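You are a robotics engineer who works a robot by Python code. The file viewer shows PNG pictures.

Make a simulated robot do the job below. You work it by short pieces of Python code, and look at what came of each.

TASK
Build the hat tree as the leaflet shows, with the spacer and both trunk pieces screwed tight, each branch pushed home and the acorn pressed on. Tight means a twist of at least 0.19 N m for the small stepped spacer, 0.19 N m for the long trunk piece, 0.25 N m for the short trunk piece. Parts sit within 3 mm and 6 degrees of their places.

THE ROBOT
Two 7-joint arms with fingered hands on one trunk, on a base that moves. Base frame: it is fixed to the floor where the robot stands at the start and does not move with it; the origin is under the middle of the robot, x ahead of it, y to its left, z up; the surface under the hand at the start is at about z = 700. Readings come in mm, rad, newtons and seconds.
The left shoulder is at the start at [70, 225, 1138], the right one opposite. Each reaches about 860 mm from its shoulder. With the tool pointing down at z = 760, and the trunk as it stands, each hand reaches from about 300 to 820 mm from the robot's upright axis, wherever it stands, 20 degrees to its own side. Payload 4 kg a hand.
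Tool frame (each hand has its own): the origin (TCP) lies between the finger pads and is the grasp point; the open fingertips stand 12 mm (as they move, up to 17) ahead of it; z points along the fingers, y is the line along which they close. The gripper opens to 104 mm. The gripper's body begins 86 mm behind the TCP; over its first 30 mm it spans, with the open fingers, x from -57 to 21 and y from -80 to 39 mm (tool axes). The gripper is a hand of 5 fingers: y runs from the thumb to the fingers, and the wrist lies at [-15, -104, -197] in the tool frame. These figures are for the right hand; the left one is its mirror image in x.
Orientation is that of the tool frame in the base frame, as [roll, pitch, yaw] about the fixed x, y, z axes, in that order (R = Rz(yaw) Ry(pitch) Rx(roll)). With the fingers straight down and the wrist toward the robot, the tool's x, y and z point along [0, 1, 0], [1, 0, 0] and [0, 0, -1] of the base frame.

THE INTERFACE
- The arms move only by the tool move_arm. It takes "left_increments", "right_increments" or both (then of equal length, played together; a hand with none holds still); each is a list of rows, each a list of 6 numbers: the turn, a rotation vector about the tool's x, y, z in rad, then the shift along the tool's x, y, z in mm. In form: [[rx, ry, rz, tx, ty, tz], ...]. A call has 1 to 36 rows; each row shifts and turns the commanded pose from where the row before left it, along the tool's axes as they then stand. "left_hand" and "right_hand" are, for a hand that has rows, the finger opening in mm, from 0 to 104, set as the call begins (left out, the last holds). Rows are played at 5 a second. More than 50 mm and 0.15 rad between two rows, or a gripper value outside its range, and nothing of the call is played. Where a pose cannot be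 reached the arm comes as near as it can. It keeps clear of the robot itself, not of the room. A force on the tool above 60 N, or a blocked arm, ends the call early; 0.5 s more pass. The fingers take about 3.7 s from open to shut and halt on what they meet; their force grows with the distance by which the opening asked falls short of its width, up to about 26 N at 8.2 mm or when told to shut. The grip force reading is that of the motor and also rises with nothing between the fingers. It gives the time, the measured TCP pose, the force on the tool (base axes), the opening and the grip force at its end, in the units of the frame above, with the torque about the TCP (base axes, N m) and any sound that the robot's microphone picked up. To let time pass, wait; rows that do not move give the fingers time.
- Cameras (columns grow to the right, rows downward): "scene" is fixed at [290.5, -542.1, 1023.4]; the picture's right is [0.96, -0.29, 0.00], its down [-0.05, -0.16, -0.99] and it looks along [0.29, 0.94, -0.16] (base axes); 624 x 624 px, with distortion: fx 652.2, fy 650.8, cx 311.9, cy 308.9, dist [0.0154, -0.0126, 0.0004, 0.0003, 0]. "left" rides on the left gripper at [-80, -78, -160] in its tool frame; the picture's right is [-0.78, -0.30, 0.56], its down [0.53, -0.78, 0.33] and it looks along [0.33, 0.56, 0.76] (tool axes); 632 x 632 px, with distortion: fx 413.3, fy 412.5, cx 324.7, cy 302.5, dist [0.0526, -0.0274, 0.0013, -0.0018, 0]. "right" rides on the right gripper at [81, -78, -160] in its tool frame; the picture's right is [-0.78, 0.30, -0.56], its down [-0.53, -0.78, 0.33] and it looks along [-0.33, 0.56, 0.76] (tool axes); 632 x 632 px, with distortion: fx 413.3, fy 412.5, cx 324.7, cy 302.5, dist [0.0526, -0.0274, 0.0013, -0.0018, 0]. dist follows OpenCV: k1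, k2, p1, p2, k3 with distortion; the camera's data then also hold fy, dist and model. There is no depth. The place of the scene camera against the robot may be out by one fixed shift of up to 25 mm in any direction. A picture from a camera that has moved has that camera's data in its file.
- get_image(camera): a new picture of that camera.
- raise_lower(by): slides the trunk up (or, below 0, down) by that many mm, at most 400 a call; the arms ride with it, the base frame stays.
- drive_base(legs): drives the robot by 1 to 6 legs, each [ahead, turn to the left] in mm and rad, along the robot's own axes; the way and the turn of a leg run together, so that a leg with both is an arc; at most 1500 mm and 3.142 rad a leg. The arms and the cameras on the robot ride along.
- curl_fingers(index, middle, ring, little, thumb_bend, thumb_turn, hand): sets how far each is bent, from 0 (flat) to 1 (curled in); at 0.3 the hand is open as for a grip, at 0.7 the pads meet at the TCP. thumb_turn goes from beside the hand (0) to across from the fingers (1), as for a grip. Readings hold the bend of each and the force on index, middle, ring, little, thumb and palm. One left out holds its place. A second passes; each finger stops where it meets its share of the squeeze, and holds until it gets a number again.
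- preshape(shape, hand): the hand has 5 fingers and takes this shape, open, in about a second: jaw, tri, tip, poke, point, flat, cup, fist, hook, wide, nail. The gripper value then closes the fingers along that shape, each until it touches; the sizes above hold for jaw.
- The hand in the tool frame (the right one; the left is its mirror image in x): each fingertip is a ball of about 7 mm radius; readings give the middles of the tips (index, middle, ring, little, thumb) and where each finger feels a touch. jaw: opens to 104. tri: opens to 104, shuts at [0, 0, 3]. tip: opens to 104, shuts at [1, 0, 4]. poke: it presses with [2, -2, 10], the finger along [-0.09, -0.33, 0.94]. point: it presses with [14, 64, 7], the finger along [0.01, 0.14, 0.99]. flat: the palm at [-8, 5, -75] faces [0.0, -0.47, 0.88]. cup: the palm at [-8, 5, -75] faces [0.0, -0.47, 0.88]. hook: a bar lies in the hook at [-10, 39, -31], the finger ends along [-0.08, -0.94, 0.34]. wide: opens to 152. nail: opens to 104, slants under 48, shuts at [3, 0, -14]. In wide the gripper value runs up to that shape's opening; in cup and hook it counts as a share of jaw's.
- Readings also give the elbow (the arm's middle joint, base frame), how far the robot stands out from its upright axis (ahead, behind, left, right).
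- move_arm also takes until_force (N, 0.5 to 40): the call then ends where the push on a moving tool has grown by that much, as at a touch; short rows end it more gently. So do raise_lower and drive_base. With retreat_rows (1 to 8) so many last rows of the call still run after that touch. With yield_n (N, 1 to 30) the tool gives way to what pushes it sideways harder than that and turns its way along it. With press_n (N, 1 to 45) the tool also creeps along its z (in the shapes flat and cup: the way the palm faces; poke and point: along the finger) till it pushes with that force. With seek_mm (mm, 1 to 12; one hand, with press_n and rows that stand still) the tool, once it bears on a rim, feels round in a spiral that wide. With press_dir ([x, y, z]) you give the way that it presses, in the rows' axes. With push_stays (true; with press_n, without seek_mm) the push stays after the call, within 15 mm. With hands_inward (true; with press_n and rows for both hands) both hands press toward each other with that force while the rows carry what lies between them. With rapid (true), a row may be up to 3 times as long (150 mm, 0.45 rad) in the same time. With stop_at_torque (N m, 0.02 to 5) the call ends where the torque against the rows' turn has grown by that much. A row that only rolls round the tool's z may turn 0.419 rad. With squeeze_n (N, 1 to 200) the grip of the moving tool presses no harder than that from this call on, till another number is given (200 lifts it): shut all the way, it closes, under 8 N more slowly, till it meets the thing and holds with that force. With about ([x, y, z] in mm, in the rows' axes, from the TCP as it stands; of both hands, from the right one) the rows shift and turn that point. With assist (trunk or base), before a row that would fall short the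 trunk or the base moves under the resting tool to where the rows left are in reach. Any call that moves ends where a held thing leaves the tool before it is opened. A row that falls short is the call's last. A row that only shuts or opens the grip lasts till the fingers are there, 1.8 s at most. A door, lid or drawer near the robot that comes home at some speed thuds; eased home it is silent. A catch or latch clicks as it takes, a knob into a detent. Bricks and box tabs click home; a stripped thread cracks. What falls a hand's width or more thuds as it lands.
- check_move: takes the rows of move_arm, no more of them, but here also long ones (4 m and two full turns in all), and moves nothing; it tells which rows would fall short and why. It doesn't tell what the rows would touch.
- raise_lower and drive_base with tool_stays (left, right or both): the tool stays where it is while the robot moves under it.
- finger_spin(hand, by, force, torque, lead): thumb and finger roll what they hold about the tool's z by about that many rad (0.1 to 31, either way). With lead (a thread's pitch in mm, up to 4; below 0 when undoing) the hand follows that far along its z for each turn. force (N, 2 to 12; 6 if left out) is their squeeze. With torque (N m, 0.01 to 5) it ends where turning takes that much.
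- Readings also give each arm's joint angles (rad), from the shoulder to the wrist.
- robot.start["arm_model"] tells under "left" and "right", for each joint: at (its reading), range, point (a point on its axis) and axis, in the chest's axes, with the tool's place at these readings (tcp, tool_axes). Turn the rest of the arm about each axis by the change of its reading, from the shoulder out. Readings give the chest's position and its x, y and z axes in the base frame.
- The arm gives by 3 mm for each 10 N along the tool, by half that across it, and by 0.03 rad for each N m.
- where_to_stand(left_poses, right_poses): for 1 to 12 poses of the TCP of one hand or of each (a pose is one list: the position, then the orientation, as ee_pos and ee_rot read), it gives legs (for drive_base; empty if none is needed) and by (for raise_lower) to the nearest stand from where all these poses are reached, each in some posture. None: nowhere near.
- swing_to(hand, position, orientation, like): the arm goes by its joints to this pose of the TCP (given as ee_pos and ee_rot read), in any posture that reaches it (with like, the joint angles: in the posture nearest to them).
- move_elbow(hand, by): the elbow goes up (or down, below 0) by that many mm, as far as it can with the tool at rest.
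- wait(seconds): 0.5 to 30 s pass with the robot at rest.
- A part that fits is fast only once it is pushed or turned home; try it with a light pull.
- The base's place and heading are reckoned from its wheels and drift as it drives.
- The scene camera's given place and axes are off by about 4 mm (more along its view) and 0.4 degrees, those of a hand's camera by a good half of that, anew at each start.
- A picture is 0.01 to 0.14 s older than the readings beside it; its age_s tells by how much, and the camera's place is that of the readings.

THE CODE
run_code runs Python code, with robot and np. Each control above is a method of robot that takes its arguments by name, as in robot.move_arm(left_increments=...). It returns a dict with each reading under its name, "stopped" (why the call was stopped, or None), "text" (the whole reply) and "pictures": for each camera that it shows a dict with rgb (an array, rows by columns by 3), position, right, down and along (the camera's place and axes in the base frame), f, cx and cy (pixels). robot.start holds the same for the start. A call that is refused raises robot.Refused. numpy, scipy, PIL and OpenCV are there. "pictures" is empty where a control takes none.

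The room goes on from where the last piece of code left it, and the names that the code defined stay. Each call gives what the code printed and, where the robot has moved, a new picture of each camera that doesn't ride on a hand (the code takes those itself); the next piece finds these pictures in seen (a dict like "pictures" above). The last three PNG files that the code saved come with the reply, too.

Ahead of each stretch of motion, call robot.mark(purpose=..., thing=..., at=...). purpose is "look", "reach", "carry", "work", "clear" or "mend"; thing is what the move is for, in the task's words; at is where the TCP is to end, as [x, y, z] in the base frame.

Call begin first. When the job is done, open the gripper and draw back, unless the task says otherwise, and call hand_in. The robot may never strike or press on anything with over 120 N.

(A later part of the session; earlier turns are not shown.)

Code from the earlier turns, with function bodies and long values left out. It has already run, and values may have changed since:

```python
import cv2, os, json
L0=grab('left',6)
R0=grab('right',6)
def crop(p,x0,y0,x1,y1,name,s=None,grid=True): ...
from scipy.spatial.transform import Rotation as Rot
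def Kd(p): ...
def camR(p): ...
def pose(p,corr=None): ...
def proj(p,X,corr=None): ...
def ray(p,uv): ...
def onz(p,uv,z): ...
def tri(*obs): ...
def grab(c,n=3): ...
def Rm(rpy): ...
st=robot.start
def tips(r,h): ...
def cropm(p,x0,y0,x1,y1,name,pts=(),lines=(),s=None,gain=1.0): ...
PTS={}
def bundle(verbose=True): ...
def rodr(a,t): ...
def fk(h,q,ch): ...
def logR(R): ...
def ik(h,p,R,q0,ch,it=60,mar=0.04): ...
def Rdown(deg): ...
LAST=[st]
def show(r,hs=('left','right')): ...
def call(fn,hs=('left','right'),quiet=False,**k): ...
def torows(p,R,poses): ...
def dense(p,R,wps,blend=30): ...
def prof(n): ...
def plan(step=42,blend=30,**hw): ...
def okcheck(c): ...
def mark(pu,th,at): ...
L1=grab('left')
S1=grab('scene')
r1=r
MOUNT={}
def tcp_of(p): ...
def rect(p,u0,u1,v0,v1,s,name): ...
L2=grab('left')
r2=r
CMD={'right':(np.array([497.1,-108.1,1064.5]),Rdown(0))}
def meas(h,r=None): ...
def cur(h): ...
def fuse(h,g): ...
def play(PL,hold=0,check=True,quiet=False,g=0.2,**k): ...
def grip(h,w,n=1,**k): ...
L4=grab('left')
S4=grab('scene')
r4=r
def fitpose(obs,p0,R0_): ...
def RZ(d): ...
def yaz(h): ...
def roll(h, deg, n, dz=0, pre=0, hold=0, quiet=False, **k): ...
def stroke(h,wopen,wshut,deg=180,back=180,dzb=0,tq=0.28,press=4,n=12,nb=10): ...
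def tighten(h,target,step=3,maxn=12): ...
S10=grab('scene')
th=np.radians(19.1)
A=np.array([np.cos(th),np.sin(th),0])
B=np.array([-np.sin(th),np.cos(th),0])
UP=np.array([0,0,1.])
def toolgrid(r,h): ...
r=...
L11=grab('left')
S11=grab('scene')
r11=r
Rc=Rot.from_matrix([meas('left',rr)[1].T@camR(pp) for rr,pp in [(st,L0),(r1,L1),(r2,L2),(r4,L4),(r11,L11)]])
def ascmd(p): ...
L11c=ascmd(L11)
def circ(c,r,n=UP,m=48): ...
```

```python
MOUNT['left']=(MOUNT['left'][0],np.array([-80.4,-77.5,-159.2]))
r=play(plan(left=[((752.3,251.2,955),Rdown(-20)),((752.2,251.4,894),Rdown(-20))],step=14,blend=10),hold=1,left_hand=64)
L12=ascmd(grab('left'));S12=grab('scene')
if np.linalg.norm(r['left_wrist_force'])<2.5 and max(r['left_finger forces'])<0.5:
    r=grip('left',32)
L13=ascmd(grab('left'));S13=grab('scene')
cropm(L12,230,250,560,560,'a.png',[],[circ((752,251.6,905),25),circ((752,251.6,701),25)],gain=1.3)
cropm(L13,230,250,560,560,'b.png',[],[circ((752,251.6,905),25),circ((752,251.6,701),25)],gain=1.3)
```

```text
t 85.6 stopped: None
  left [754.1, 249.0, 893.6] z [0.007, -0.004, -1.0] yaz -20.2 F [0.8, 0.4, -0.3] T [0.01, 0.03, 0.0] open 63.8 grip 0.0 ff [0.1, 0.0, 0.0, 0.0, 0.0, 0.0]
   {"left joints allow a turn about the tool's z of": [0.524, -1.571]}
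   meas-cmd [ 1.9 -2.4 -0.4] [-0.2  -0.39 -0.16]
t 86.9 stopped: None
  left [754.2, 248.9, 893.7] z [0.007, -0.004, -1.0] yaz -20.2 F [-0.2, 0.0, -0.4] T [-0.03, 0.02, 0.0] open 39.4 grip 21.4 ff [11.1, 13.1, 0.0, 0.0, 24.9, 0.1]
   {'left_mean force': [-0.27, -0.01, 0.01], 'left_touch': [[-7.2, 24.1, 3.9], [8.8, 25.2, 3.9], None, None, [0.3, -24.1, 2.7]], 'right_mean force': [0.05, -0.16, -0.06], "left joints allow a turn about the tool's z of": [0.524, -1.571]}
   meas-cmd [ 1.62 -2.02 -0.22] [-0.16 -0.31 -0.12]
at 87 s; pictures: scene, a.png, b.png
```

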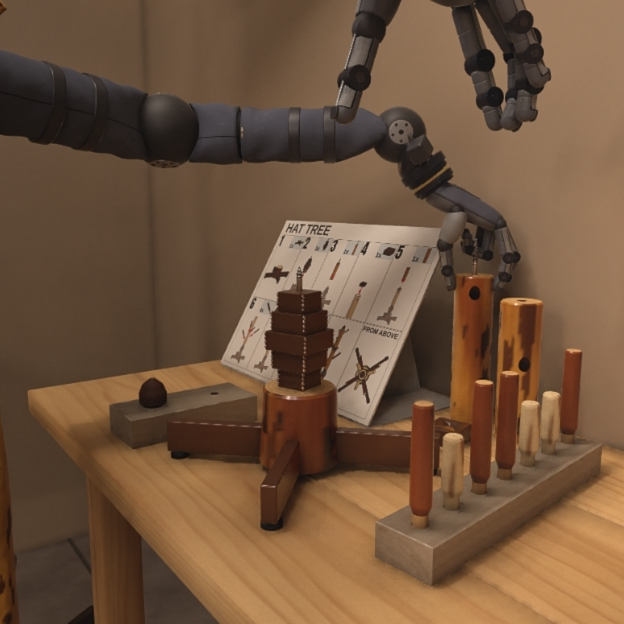

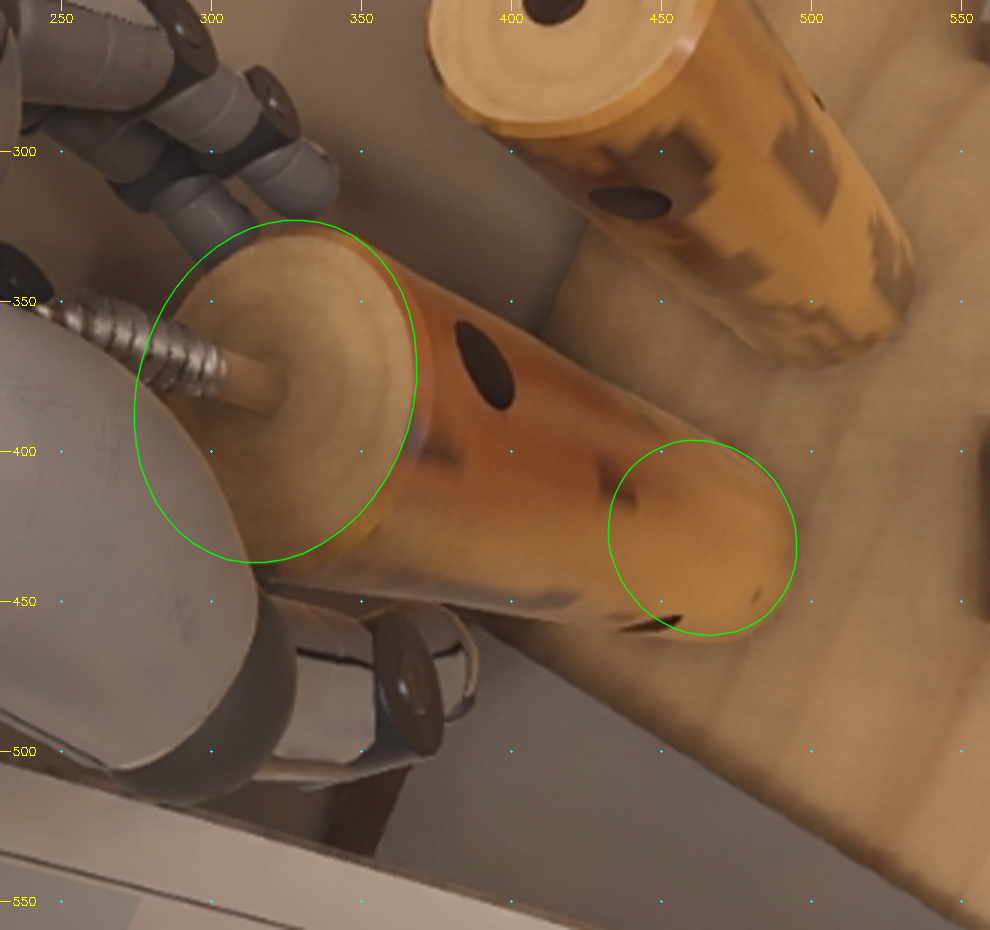

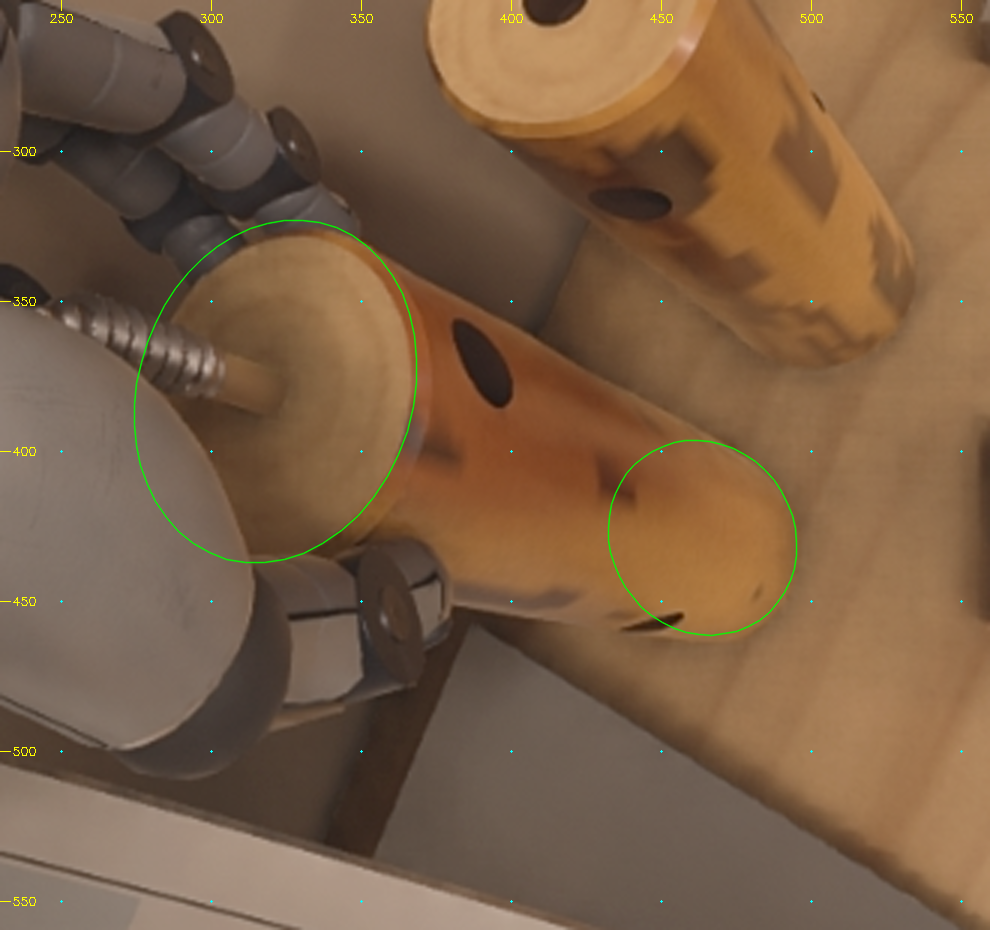

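```python
def sweep(h,poses,q,chz):
    o=[]
    for p,R in poses:
        q,e,mg=ik(h,np.array(p,float),R,q,[0,0,chz]); o.append((round(float(e),1),round(float(mg),2)))
    return o,q
for z,chz in [(1100,1138),(1130,1138),(1180,1138),(1310,1300),(1340,1300),(1340,1400)]:
    o,q=sweep('left',[((484,167,z),Rdown(a)) for a in range(30,-181,-15)],r4['left_joint angles'],chz); print(z,chz,o,fk('left',q,[0,0,chz])[2][3])
PL=plan(left=[((752,250,960),Rdown(-20)),((680,222,1130),Rdown(-5)),((484,167,1150),Rdown(30)),((484,167,1110),Rdown(30))])
rows=torows(*cur('left'),PL['left'])+[[0,0,0.3927,0,0,0]]*8
print(len(rows),robot.check_move(left_increments=rows)['text'])
```

```text
1100 1138 [(0.0, 0.23), (0.0, 0.33), (0.0, 0.4), (0.0, 0.42), (0.0, 0.47), (0.0, 0.54), (0.0, 0.57), (0.0, 0.51), (0.0, 0.4), (0.0, 0.29), (0.0, 0.19), (0.0, 0.08), (3.6, 0.04), (12.9, 0.04), (20.6, 0.04)] [ 338.77  336.48 1294.69]
1130 1138 [(0.0, 0.22), (0.0, 0.31), (0.0, 0.38), (0.0, 0.46), (0.0, 0.52), (0.0, 0.55), (0.0, 0.53), (0.0, 0.46), (0.0, 0.36), (0.0, 0.25), (0.0, 0.15), (0.0, 0.04), (9.0, 0.04), (22.4, 0.04), (32.9, 0.04)] [ 328.97  321.71 1319.14]
1180 1138 [(0.0, 0.19), (0.0, 0.27), (0.0, 0.34), (0.0, 0.41), (0.0, 0.46), (0.0, 0.48), (0.0, 0.46), (0.0, 0.39), (0.0, 0.29), (0.0, 0.19), (0.0, 0.08), (6.5, 0.04), (25.4, 0.04), (49.0, 0.04), (66.7, 0.04)] [ 314.75  291.9  1349.82]
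1310 1300 [(0.0, 0.21), (0.0, 0.3), (0.0, 0.37), (0.0, 0.44), (0.0, 0.5), (0.0, 0.52), (0.0, 0.5), (0.0, 0.44), (0.0, 0.33), (0.0, 0.23), (0.0, 0.12), (1.3, 0.04), (13.6, 0.04), (30.2, 0.04), (42.9, 0.04)] [ 323.25  311.61 1493.91]
1340 1300 [(0.0, 0.19), (0.0, 0.27), (0.0, 0.34), (0.0, 0.41), (0.0, 0.46), (0.0, 0.48), (0.0, 0.46), (0.0, 0.39), (0.0, 0.29), (0.0, 0.19), (0.0, 0.08), (6.1, 0.04), (24.5, 0.04), (47.6, 0.04), (64.9, 0.04)] [ 315.15  293.14 1510.96]
1340 1400 [(0.0, 0.24), (0.0, 0.33), (0.0, 0.37), (0.0, 0.38), (0.0, 0.43), (0.0, 0.5), (0.0, 0.6), (0.0, 0.54), (0.0, 0.43), (0.0, 0.32), (0.0, 0.21), (0.0, 0.11), (1.1, 0.04), (8.1, 0.04), (14.1, 0.04)] [ 345.56  345.51 1536.94]
22 every row is in reach
left fingertips at the last pose, as now bent (base frame): [[455.0, 161.0, 1106.0], [463.0, 145.0, 1106.0], [502.0, 149.0, 1171.0], [508.0, 140.0, 1177.0], [510.0, 182.0, 1107.0]]
at 87 s; pictures: scene
```

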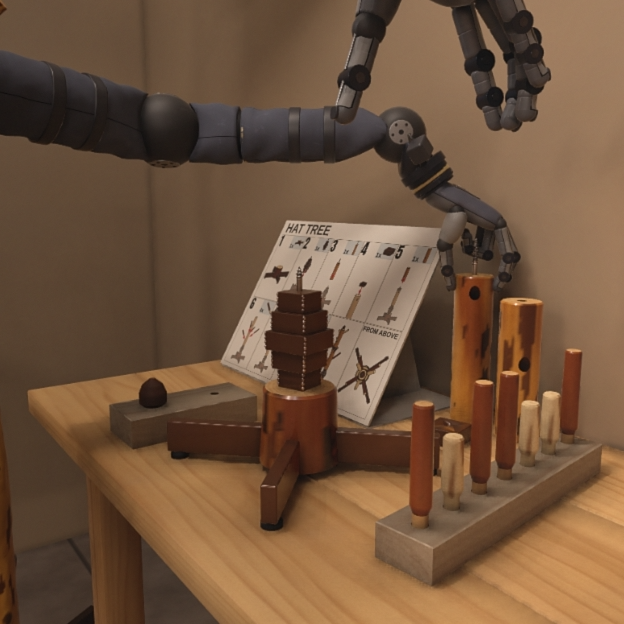

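```python
mark('carry','long trunk piece',(484,167.6,1113))
p,R=cur('left'); G_long=(p.copy(),R.copy())
up=[(p+[0,0,d],R) for d in (5,18)]
at,Ln=dense(p+[0,0,18],R,[(p+[0,0,95]-8*B-15*A,Rdown(-20)),(p+[0,0,245]-5*B-130*A,Rdown(15)),((520,178,1146),Rdown(45)),((484.2,167.6,1134),Rdown(55))],blend=35)
r=play({'left':up+[at(u*Ln) for u in prof(17)]},hold=2)
L14=ascmd(grab('left'));S14=grab('scene')
pc,Rc_=cur('left')
def carry(X,G,h='left'):
    pc,Rc_=cur(h); return (np.array(X,float)-G[0])@G[1]@Rc_.T+pc
ln=[carry(circ((752,251.6,905),25),G_long),carry(circ((752,251.6,701),25),G_long)]
cropm(L14,230,250,560,560,'a.png',[],ln,gain=1.3)
cropm(S14,220,50,380,310,'b.png',[(484.3,167.6,931.5)],ln,gain=1.3)
```

```text
t 91.3 stopped: None
  left [484.5, 168.2, 1133.1] z [0.001, -0.002, -1.0] yaz 54.8 F [0.1, -0.5, -1.9] T [0.0, 0.0, 0.0] open 39.1 grip 22.3 ff [9.1, 11.5, 0.0, 0.0, 21.1, 0.0]
   {'left_mean force': [-0.28, 0.26, -1.84], 'left_touch': [[-6.8, 24.2, 3.8], [8.6, 25.8, 4.2], None, None, [0.2, -25.1, 3.1]], 'right_mean force': [0.07, 0.02, 0.12], "left joints allow a turn about the tool's z of": [4.363, -1.396]}
   meas-cmd [ 0.3  0.6 -0.9] [-0.09 -0.07 -0.21]
at 91 s; pictures: scene, a.png, b.png
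```

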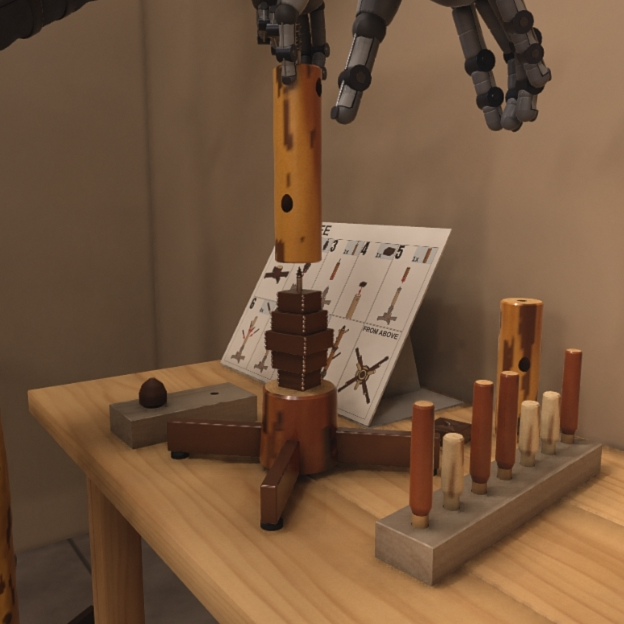

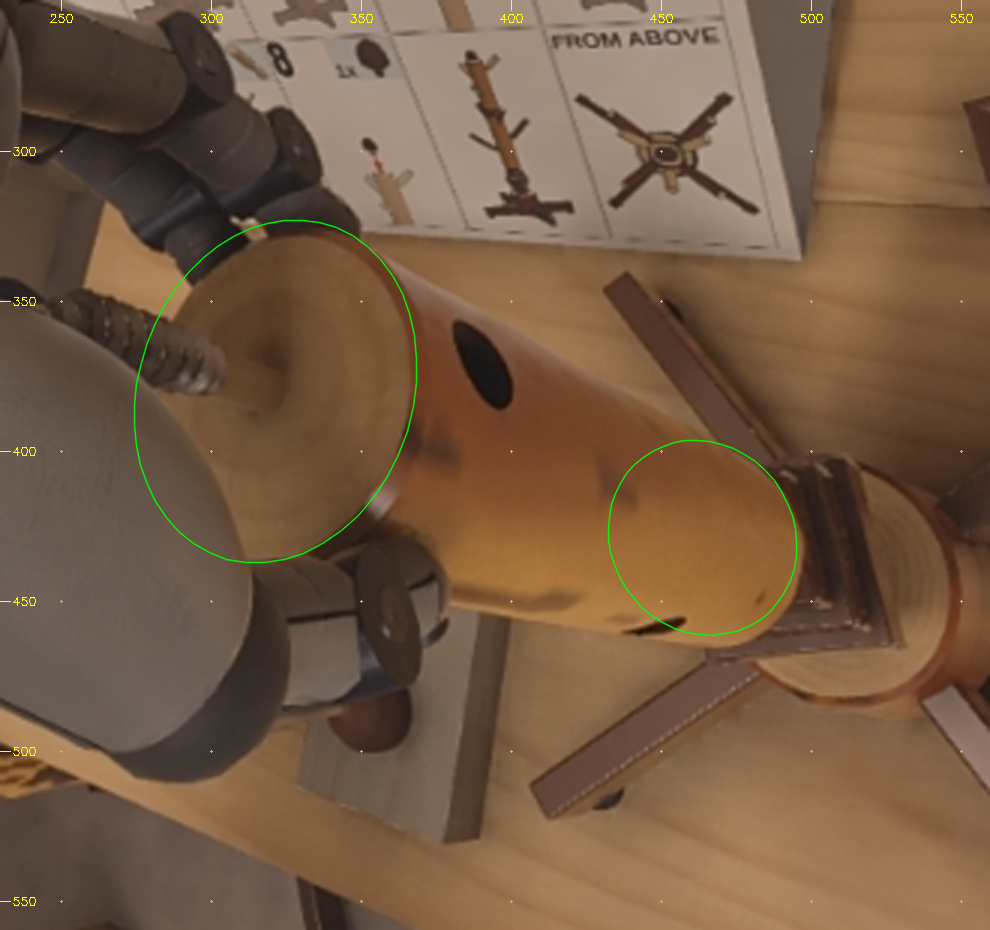

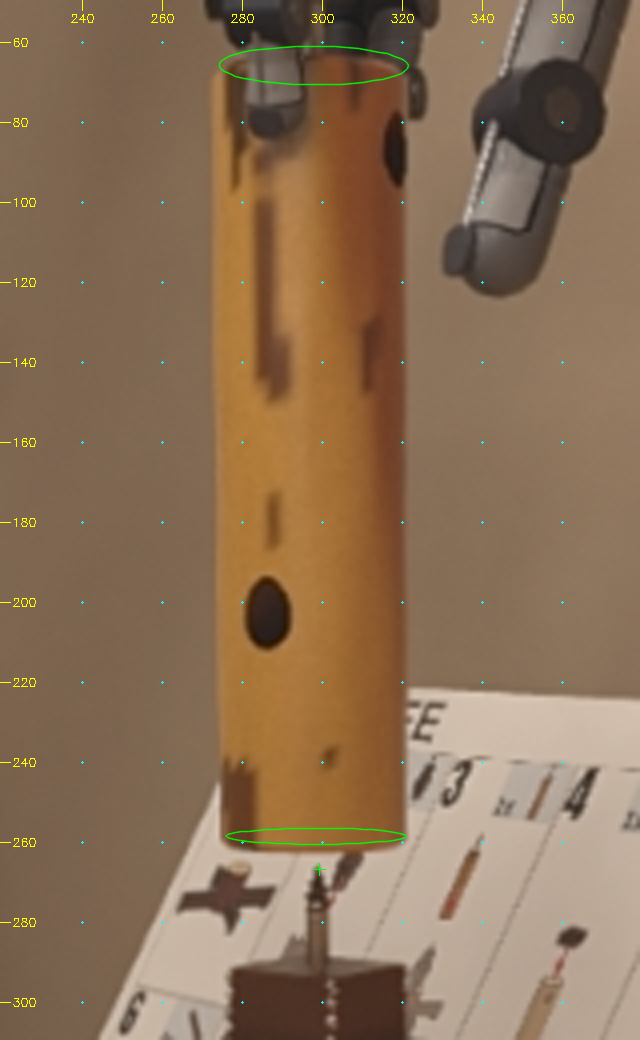

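```python
pc,Rc_=cur('left')
r=play(plan(left=[((485.2,168.6,1128),Rdown(55)),((485.0,168.4,1118),Rdown(55)),((484.6,167.8,1100),Rdown(55))],step=3,blend=2),until_force=6)
S15=grab('scene')
cropm(S15,250,220,350,330,'a.png',gain=1.3)
```

```text
t 93.9 stopped: stopped in row 10 (left hand): the force on the tool changed by as much as was asked; the commanded pose now lies on the row's line, as far along as the tool got
  left [485.0, 166.8, 1115.0] z [0.006, 0.001, -1.0] yaz 54.7 F [1.8, -1.5, -1.6] T [0.04, -0.03, -0.02] open 38.9 grip 21.9 ff [9.1, 11.3, 0.1, 0.1, 21.2, 0.1]
   {'left_touch': [[-7.6, 22.8, 4.1], [9.2, 24.9, 4.8], None, None, [-0.7, -25.9, 3.1]], "left joints allow a turn about the tool's z of": [4.538, -1.396], 'stopped in row 10 (left hand)': "the force on the tool changed by as much as was asked; the commanded pose now lies on the row's line, as far along as the tool got"}
   meas-cmd [ 0.4 -1.  15. ] [ 0.08 -0.34 -0.33]
at 94 s; pictures: scene, a.png
```

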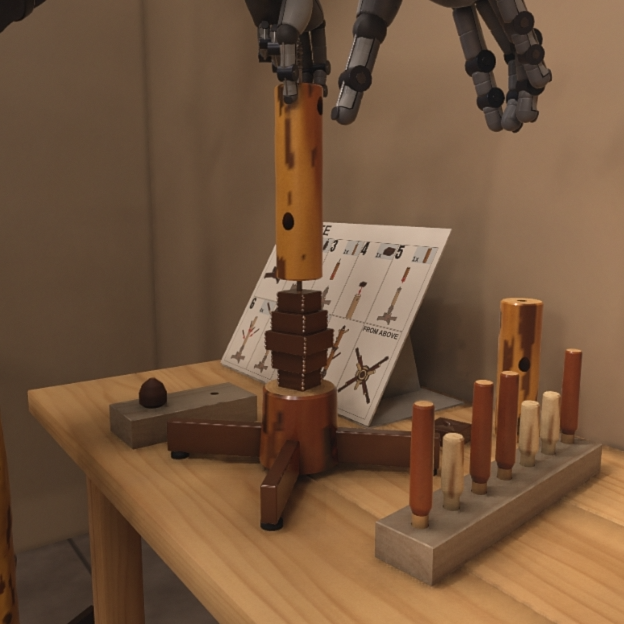

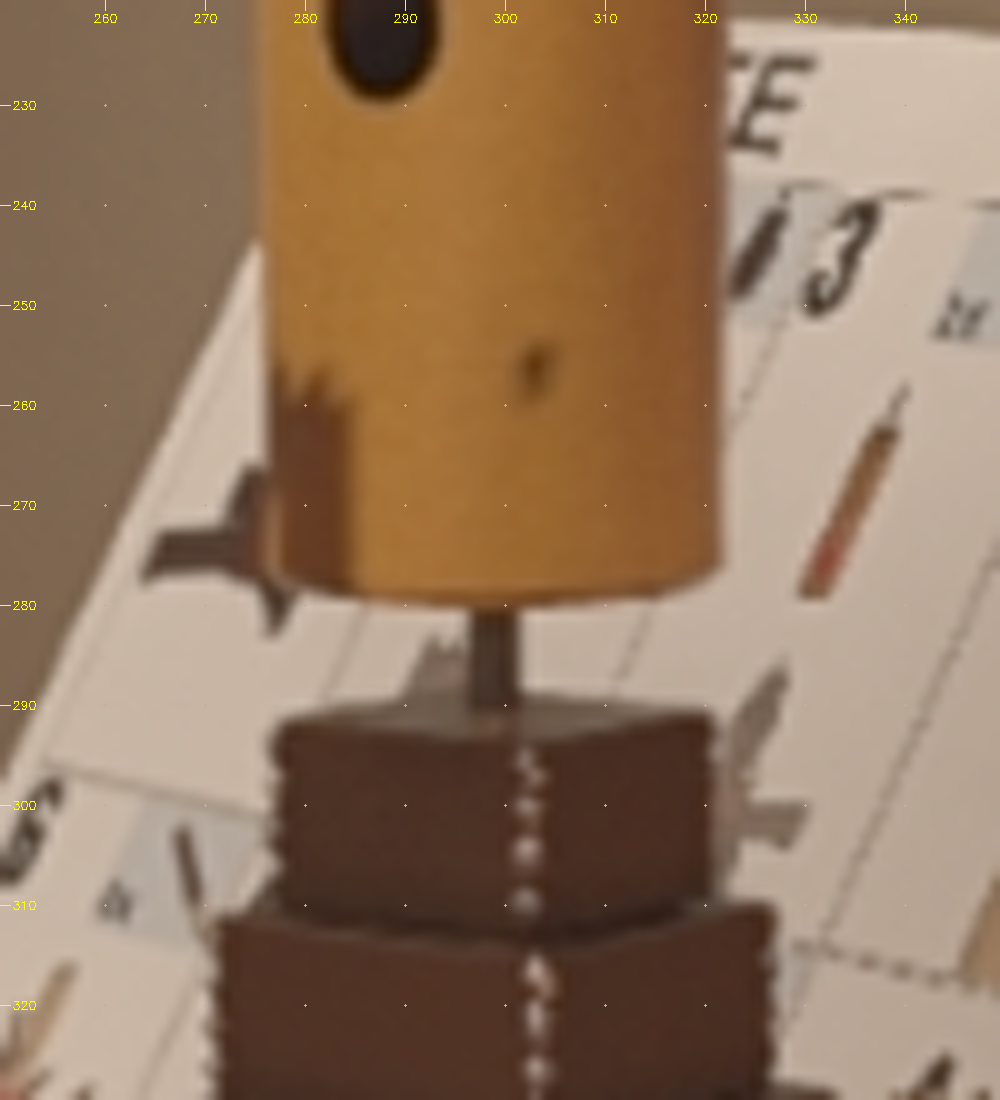

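```python
CMD['left']=(np.array([484.9,168.0,1115.0]),Rdown(54.9))
mark('work','long trunk piece',(484.9,168,1099.5))
r=roll('left',180,14,press_n=4,stop_at_torque=0.22)
SL=[grab('scene')]
if not r['stopped']:
    r=stroke('left',60,31,dzb=-1.5,tq=0.22)
    SL.append(grab('scene'))
cropm(SL[0],220,50,380,330,'a.png',gain=1.3);cropm(SL[-1],220,50,380,330,'b.png',gain=1.3)
```

```text
t 97.2 stopped: None
  left [481.6, 168.4, 1112.3] z [0.004, -0.011, -1.0] yaz -125.1 F [-2.7, 0.7, 1.1] T [-0.06, 0.05, -0.02] open 38.9 grip 21.8 ff [9.5, 12.2, 0.0, 0.0, 21.0, 0.0]
   {'left_touch': [[-6.9, 24.2, 4.4], [9.3, 25.2, 3.4], None, None, [0.2, -24.4, 3.4]], "left joints allow a turn about the tool's z of": [1.396, -4.538]}
 back [485.5, 169.9, 1112.9] 55.1 [-0.5, -0.4, 0.1] None
 grip 41.3 [-2.1, -1.6, 0.2] [-0.04, 0.0, 0.03] [11.8, 12.6, 0.0, 0.0, 25.8, 0.0] [[-7.2, 23.8, 4.2], [6.3, 24.9, 3.9], None, None, [0.0, -25.6, 3.1]]
t 104.6 stopped: None
  left [483.5, 168.6, 1110.3] z [0.009, -0.01, -1.0] yaz -124.9 F [-0.8, -1.6, 4.0] T [0.03, 0.0, 0.03] open 39.7 grip 26.0 ff [12.5, 14.7, 0.1, 0.0, 25.6, 0.0]
   {'left_touch': [[-8.5, 25.3, 4.4], [6.3, 25.2, 3.7], None, None, [0.2, -25.5, 3.0]], "left joints allow a turn about the tool's z of": [1.396, -4.538]}
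at 105 s; pictures: scene, a.png, b.png
```

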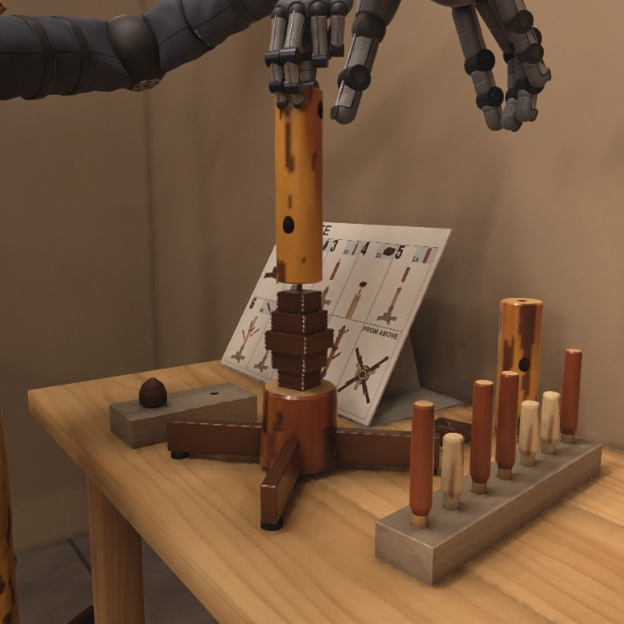

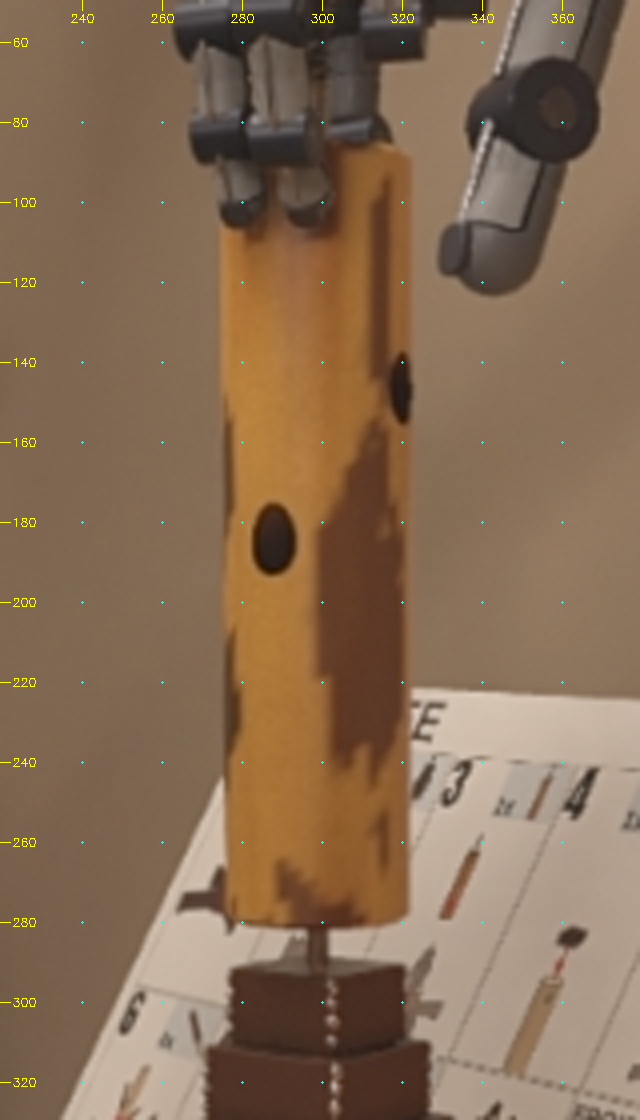

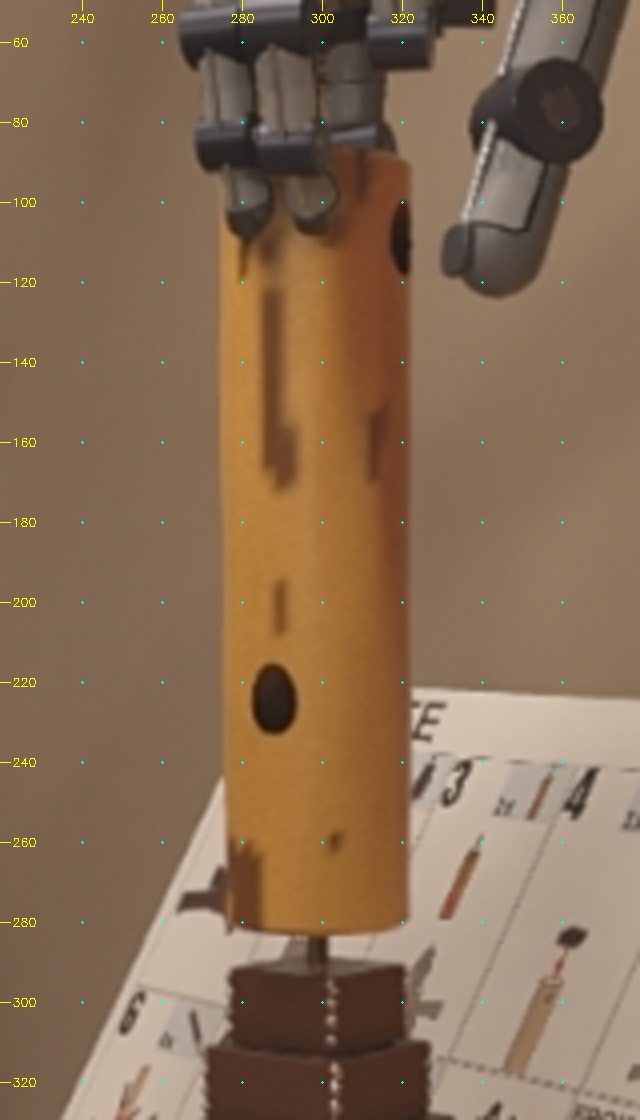

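```python
LL=[]
for n in (12,12,12,12,14,22):
    r=stroke('left',58,31,dzb=-1.5,tq=0.17,n=n)
    SL.append(grab('scene'));LL.append(grab('left'))
    if r['stopped'] or abs(r['left_wrist_torque'][2])>0.15: break
cropm(SL[-1],220,50,380,330,'a.png',gain=1.3);cropm(LL[-1],0,0,632,632,'b.png',gain=1.3,s=2)
```

```text
back [485.5, 168.4, 1109.3] 55.1 [0.2, 0.1, -0.3] None
 grip 41.0 [-1.7, -1.3, 0.3] [-0.05, 0.02, -0.03] [11.6, 10.8, 0.0, 0.0, 25.9, 0.0] [[-8.7, 24.4, 4.1], [7.5, 24.8, 3.4], None, None, [0.0, -25.6, 3.0]]
t 112.1 stopped: None
  left [484.3, 168.1, 1108.0] z [0.007, -0.007, -1.0] yaz -124.9 F [-1.0, -2.0, 3.7] T [-0.01, 0.03, 0.03] open 38.8 grip 24.8 ff [12.9, 13.7, 0.1, 0.1, 24.5, 0.1]
   {'left_touch': [[-8.1, 26.1, 3.9], [6.9, 25.2, 4.3], None, None, [0.0, -25.1, 3.6]], "left joints allow a turn about the tool's z of": [1.396, -4.538]}
 back [483.9, 168.1, 1107.7] 54.8 [-1.0, -0.1, -0.3] None
 grip 40.1 [-1.4, -0.8, 0.4] [-0.01, 0.02, 0.04] [11.8, 12.0, 0.1, 0.0, 25.9, 0.0] [[-8.4, 24.2, 4.4], [7.2, 25.1, 3.9], None, None, [-0.2, -24.5, 3.2]]
t 119.5 stopped: None
  left [484.1, 168.2, 1104.8] z [0.004, -0.011, -1.0] yaz -125.2 F [-0.3, -1.5, 4.5] T [-0.06, 0.04, 0.04] open 38.3 grip 22.7 ff [11.9, 13.6, 0.1, 0.0, 23.4, 0.0]
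   {'left_touch': [[-7.5, 25.6, 4.6], [6.8, 25.3, 3.8], None, None, [2.7, -25.3, 4.2]], "left joints allow a turn about the tool's z of": [1.396, -4.538]}
 back [484.4, 169.0, 1103.7] 54.9 [1.0, 0.0, 0.1] None
 grip 38.5 [-0.3, 1.6, 0.4] [-0.07, 0.06, -0.03] [11.7, 11.6, 0.0, 0.0, 25.9, 0.0] [[-8.3, 24.9, 4.0], [7.3, 24.2, 4.3], None, None, [0.7, -26.0, 2.9]]
t 127.2 stopped: None
  left [484.1, 166.0, 1102.1] z [0.003, -0.009, -1.0] yaz -125.1 F [1.9, -3.2, 4.5] T [0.02, -0.03, 0.04] open 38.5 grip 23.0 ff [12.0, 14.2, 0.0, 0.1, 24.1, 0.0]
   {'left_touch': [[-8.8, 24.9, 3.8], [6.4, 23.4, 3.9], None, None, [-0.9, -26.4, 2.7]], "left joints allow a turn about the tool's z of": [1.571, -4.538]}
 back [485.2, 169.3, 1102.0] 55.0 [-0.1, 0.0, 0.4] None
 grip 38.7 [-0.1, -0.8, 0.5] [-0.03, -0.01, -0.02] [11.4, 11.9, 0.0, 0.0, 26.1, 0.0] [[-7.0, 23.9, 3.9], [7.9, 24.0, 3.9], None, None, [-0.8, -26.8, 3.1]]
t 134.8 stopped: None
  left [484.8, 167.7, 1099.9] z [0.004, -0.007, -1.0] yaz -125.1 F [0.9, -2.8, 4.6] T [0.05, -0.01, 0.03] open 38.3 grip 22.6 ff [11.8, 13.0, 0.0, 0.0, 22.7, 0.1]
   {'left_touch': [[-6.8, 25.1, 4.2], [6.9, 23.8, 4.1], None, None, [-0.8, -26.1, 3.2]], "left joints allow a turn about the tool's z of": [1.571, -4.538]}
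 back [482.8, 167.2, 1100.2] 54.7 [0.7, -0.7, 0.3] None
 grip 39.2 [-0.8, 0.3, 0.9] [-0.03, 0.02, 0.0] [12.4, 11.2, 0.0, 0.0, 25.7, 0.0] [[-7.5, 24.9, 3.7], [7.7, 23.7, 4.2], None, None, [0.2, -25.5, 3.5]]
t 142.6 stopped: None
  left [484.6, 167.1, 1097.0] z [0.008, -0.004, -1.0] yaz -124.8 F [2.7, -0.6, 4.3] T [-0.02, 0.01, 0.04] open 38.4 grip 24.5 ff [12.4, 13.7, 0.0, 0.0, 24.9, 0.1]
   {'left_touch': [[-7.8, 25.1, 3.8], [7.4, 23.5, 4.8], None, None, [-0.5, -25.6, 2.7]], "left joints allow a turn about the tool's z of": [1.571, -4.538]}
 back [483.7, 168.7, 1095.9] 54.8 [-0.4, -0.3, -0.2] None
 grip 39.4 [-0.6, -1.4, 0.4] [-0.06, 0.04, 0.04] [11.6, 12.3, 0.0, 0.1, 25.4, 0.1] [[-7.8, 24.8, 3.8], [7.3, 24.9, 4.0], None, None, [-0.1, -24.8, 4.0]]
t 152.0 stopped: stopped in row 22 (left hand): the torque grew by the amount asked; the commanded pose is now the measured one
  left [484.2, 167.5, 1094.9] z [0.011, -0.006, -1.0] yaz -114.7 F [-0.6, -1.1, 2.0] T [-0.04, -0.03, 0.03] open 38.4 grip 25.4 ff [12.8, 14.3, 0.0, 0.0, 24.8, 0.0]
   {'left_touch': [[-7.0, 25.3, 3.4], [8.1, 24.7, 3.9], None, None, [0.3, -24.8, 3.1]], "left joints allow a turn about the tool's z of": [1.745, -4.363], 'stopped in row 22 (left hand)': 'the torque grew by the amount asked; the commanded pose is now the measured one'}
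at 152 s; pictures: scene, a.png, b.png
```

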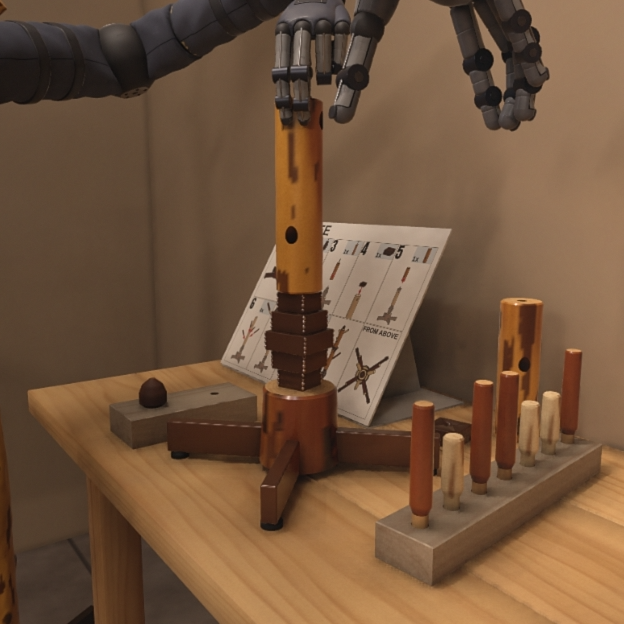

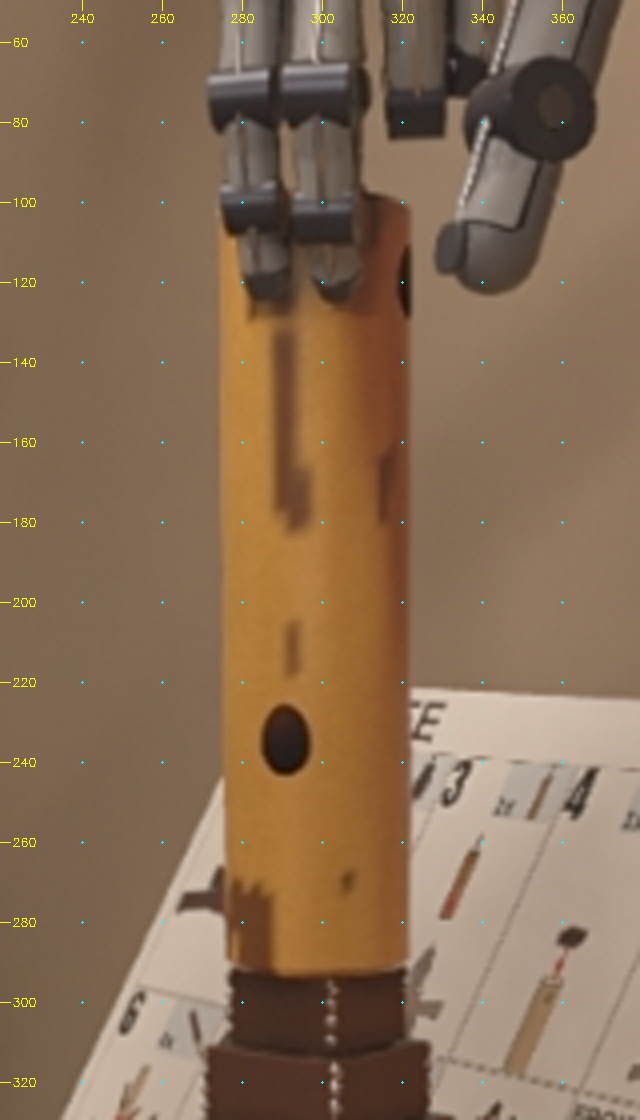

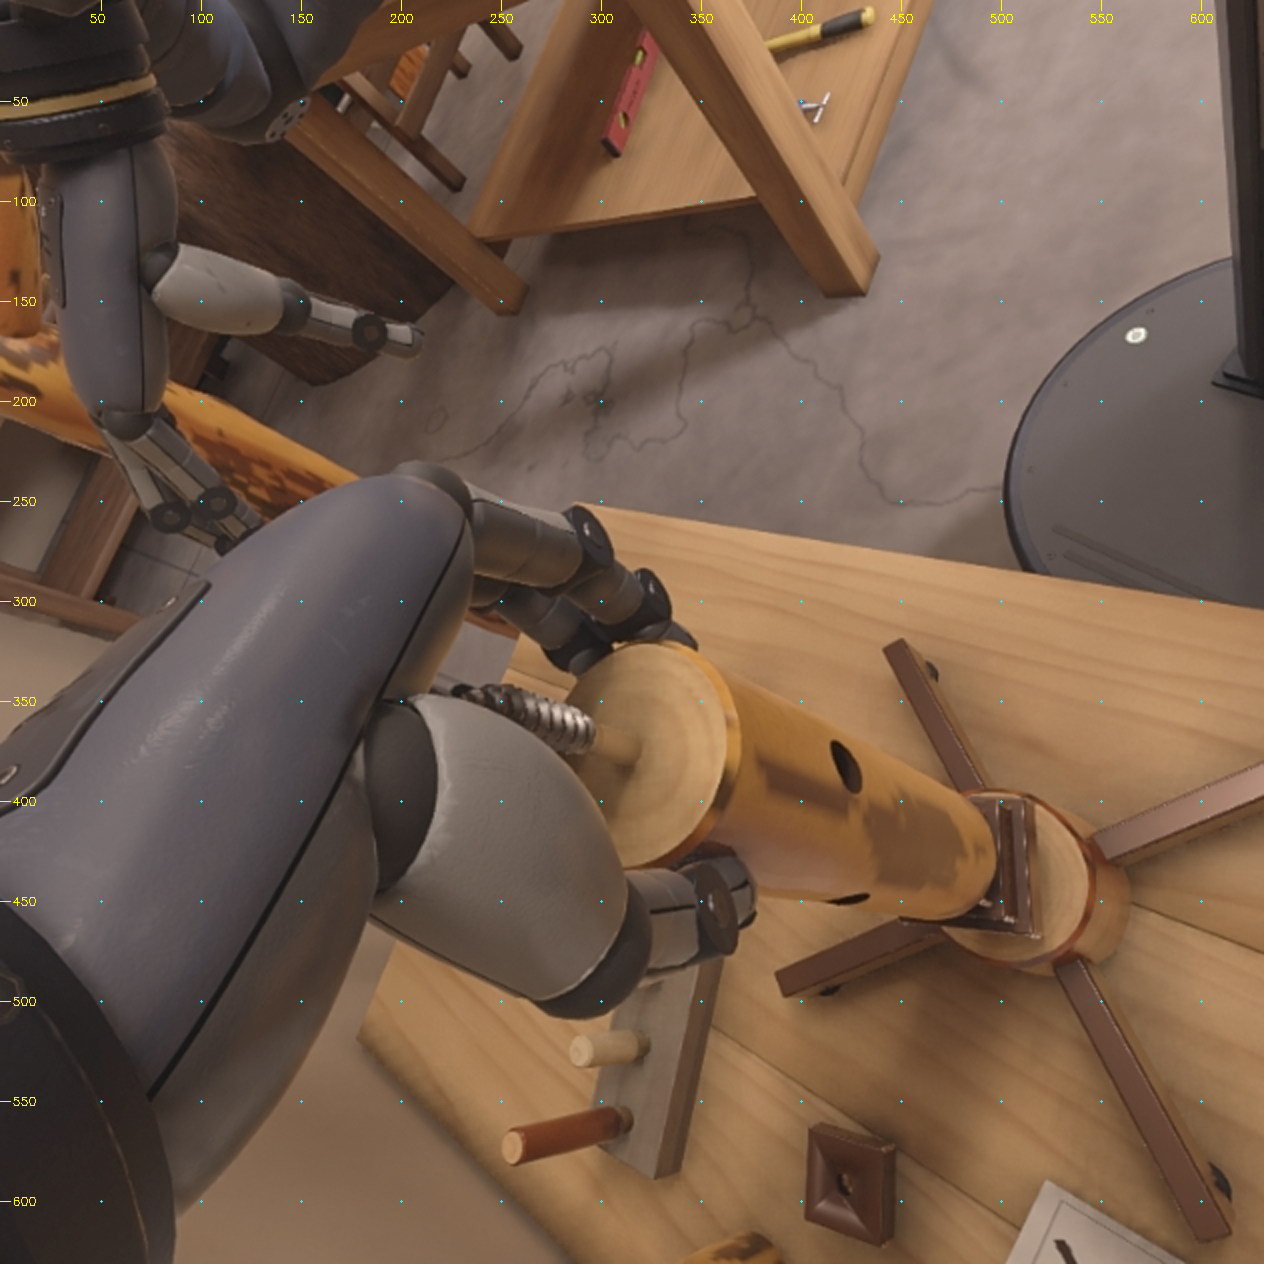

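```python
CMD['left']=meas('left')
r=roll('left',5,2,quiet=True); print(r['left_wrist_torque'],yaz('left'))
r=tighten('left',0.27,step=2.5,maxn=8)
S16=grab('scene');L16=grab('left')
cropm(S16,220,80,380,410,'a.png',gain=1.3)
```

```text
[0.02, -0.04, 0.33] -119.10581456988548
-121.8 [0.03, 0.0, 0.29] [-0.6, -0.3, -0.2] [12.4, 13.7, 0.0, 0.0, 24.7, 0.0] None []
at 153 s; pictures: scene, a.png
```

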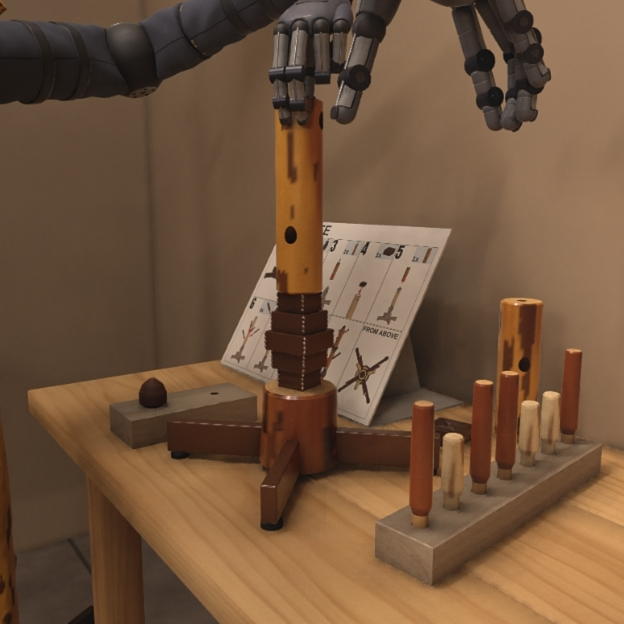

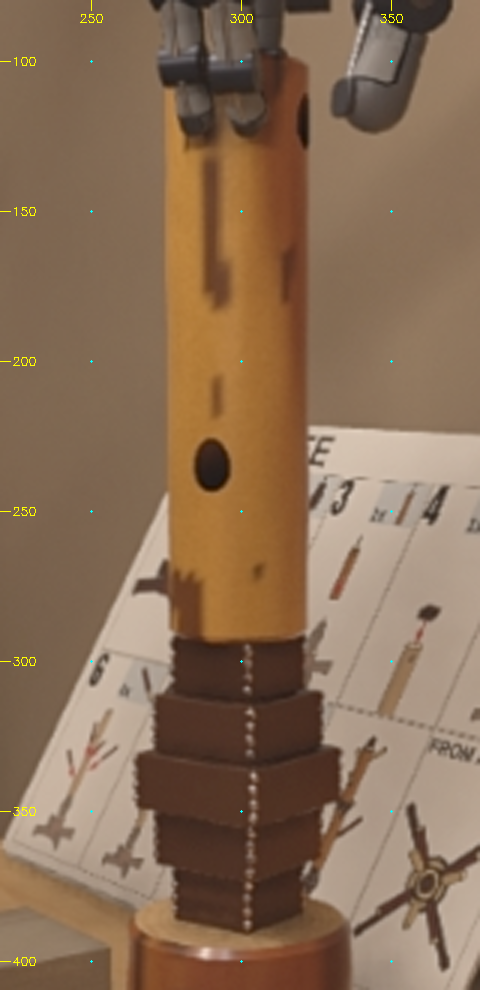

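```python
def shift(p,q,x0,y0,x1,y1):
    a=cv2.cvtColor(p['rgb'],cv2.COLOR_RGB2GRAY).astype('f');b=cv2.cvtColor(q['rgb'],cv2.COLOR_RGB2GRAY).astype('f')
    W=np.float32([[1,0,x0],[0,1,y0]])
    cc,W=cv2.findTransformECC(a[y0:y1,x0:x1],b,W,cv2.MOTION_TRANSLATION,(3,100,1e-5),None,1)
    return np.round(W[:,2]-[x0,y0],2),round(cc,3)
BX=dict(foot=(255,475,290,535),footL=(160,415,200,462),hub=(258,395,340,430),spedge=(298,338,312,354),hole=(282,222,300,246))
for k,b in BX.items(): print(k,shift(SL[-1],S16,*b),shift(S11,S16,*b) if k!='hole' else '')
print(LAST[0]['text'])
```

```text
foot (array([-0.01,  0.  ]), 1.0) (array([ 0.  , -0.02]), 0.999)
footL (array([-0.03, -0.01]), 0.999) (array([ 0.03, -0.01]), 0.999)
hub (array([-0.03, -0.  ]), 0.999) (array([ 0.16, -0.05]), 0.986)
spedge (array([-0.43, -0.28]), 0.913) (array([-0.43, -0.35]), 0.911)
hole (array([-0.79,  0.04]), 0.998) 
time: 153.4
left_ee_pos: [486.7, 168.1, 1093.6]
left_ee_rot: [3.142, -0.009, -0.555]
left_wrist_force: [-0.6, -0.3, -0.2]
left_wrist_torque: [0.03, 0.0, 0.29]
left_opening: 38.6
left_grip_force: 24.3
left_shape: tri
left_bend: [0.53, 0.54, 1.0, 1.0, 0.55, 0.99]
left_finger forces: [12.4, 13.7, 0.0, 0.0, 24.7, 0.0]
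left_fingertips: [[-8.1, 28.8, 3.8], [10.0, 28.2, 4.3], [24.8, -3.8, -66.0], [36.8, -4.8, -70.7], [-2.2, -30.4, 3.3]]
left_touch: [[-7.2, 24.3, 4.2], [7.6, 24.7, 4.1], -, -, [-1.3, -24.8, 3.1]]
left_joint angles: [1.765, 0.738, -1.389, 1.45, 2.318, -1.712, -1.232]
left_elbow: [321.9, 433.5, 1188.9]
right_ee_pos: [498.4, -107.8, 1065.9]
right_ee_rot: [3.141, 0.001, 1.571]
right_wrist_force: [-0.5, 0.4, 0.3]
right_wrist_torque: [-0.04, -0.01, -0.03]
right_opening: 104.0
right_grip_force: 0.1
right_shape: jaw
right_bend: [0.3, 0.3, 0.3, 0.3, 0.3, 0.97]
right_finger forces: [0.0, 0.1, 0.0, 0.1, 0.0, 0.0]
right_fingertips: [[6.8, 57.3, 2.1], [-10.6, 60.0, 3.9], [-28.0, 58.5, -0.1], [-42.7, 57.5, -19.9], [0.0, -59.1, 2.2]]
right_joint angles: [1.452, 0.583, -1.0, 2.072, 1.044, -1.915, 1.21]
right_elbow: [355.0, -395.6, 1115.6]
left joints allow a turn about the tool's z of: [1.571, -4.538]
trunk travel left (down, up): [-633.0, 307.0]
robot x, y, heading: [0.7, 2.6, 0.0]
stands out: [613.0, 270.0, 506.0, 469.0]
chest position: [0.2, 0.1, 1138.4]
chest axes: [[1.0, 0.0001, -0.0002], [-0.0001, 1.0, 0.0002], [0.0002, -0.0002, 1.0]]
at 153 s; pictures: none, as the robot has not moved
```

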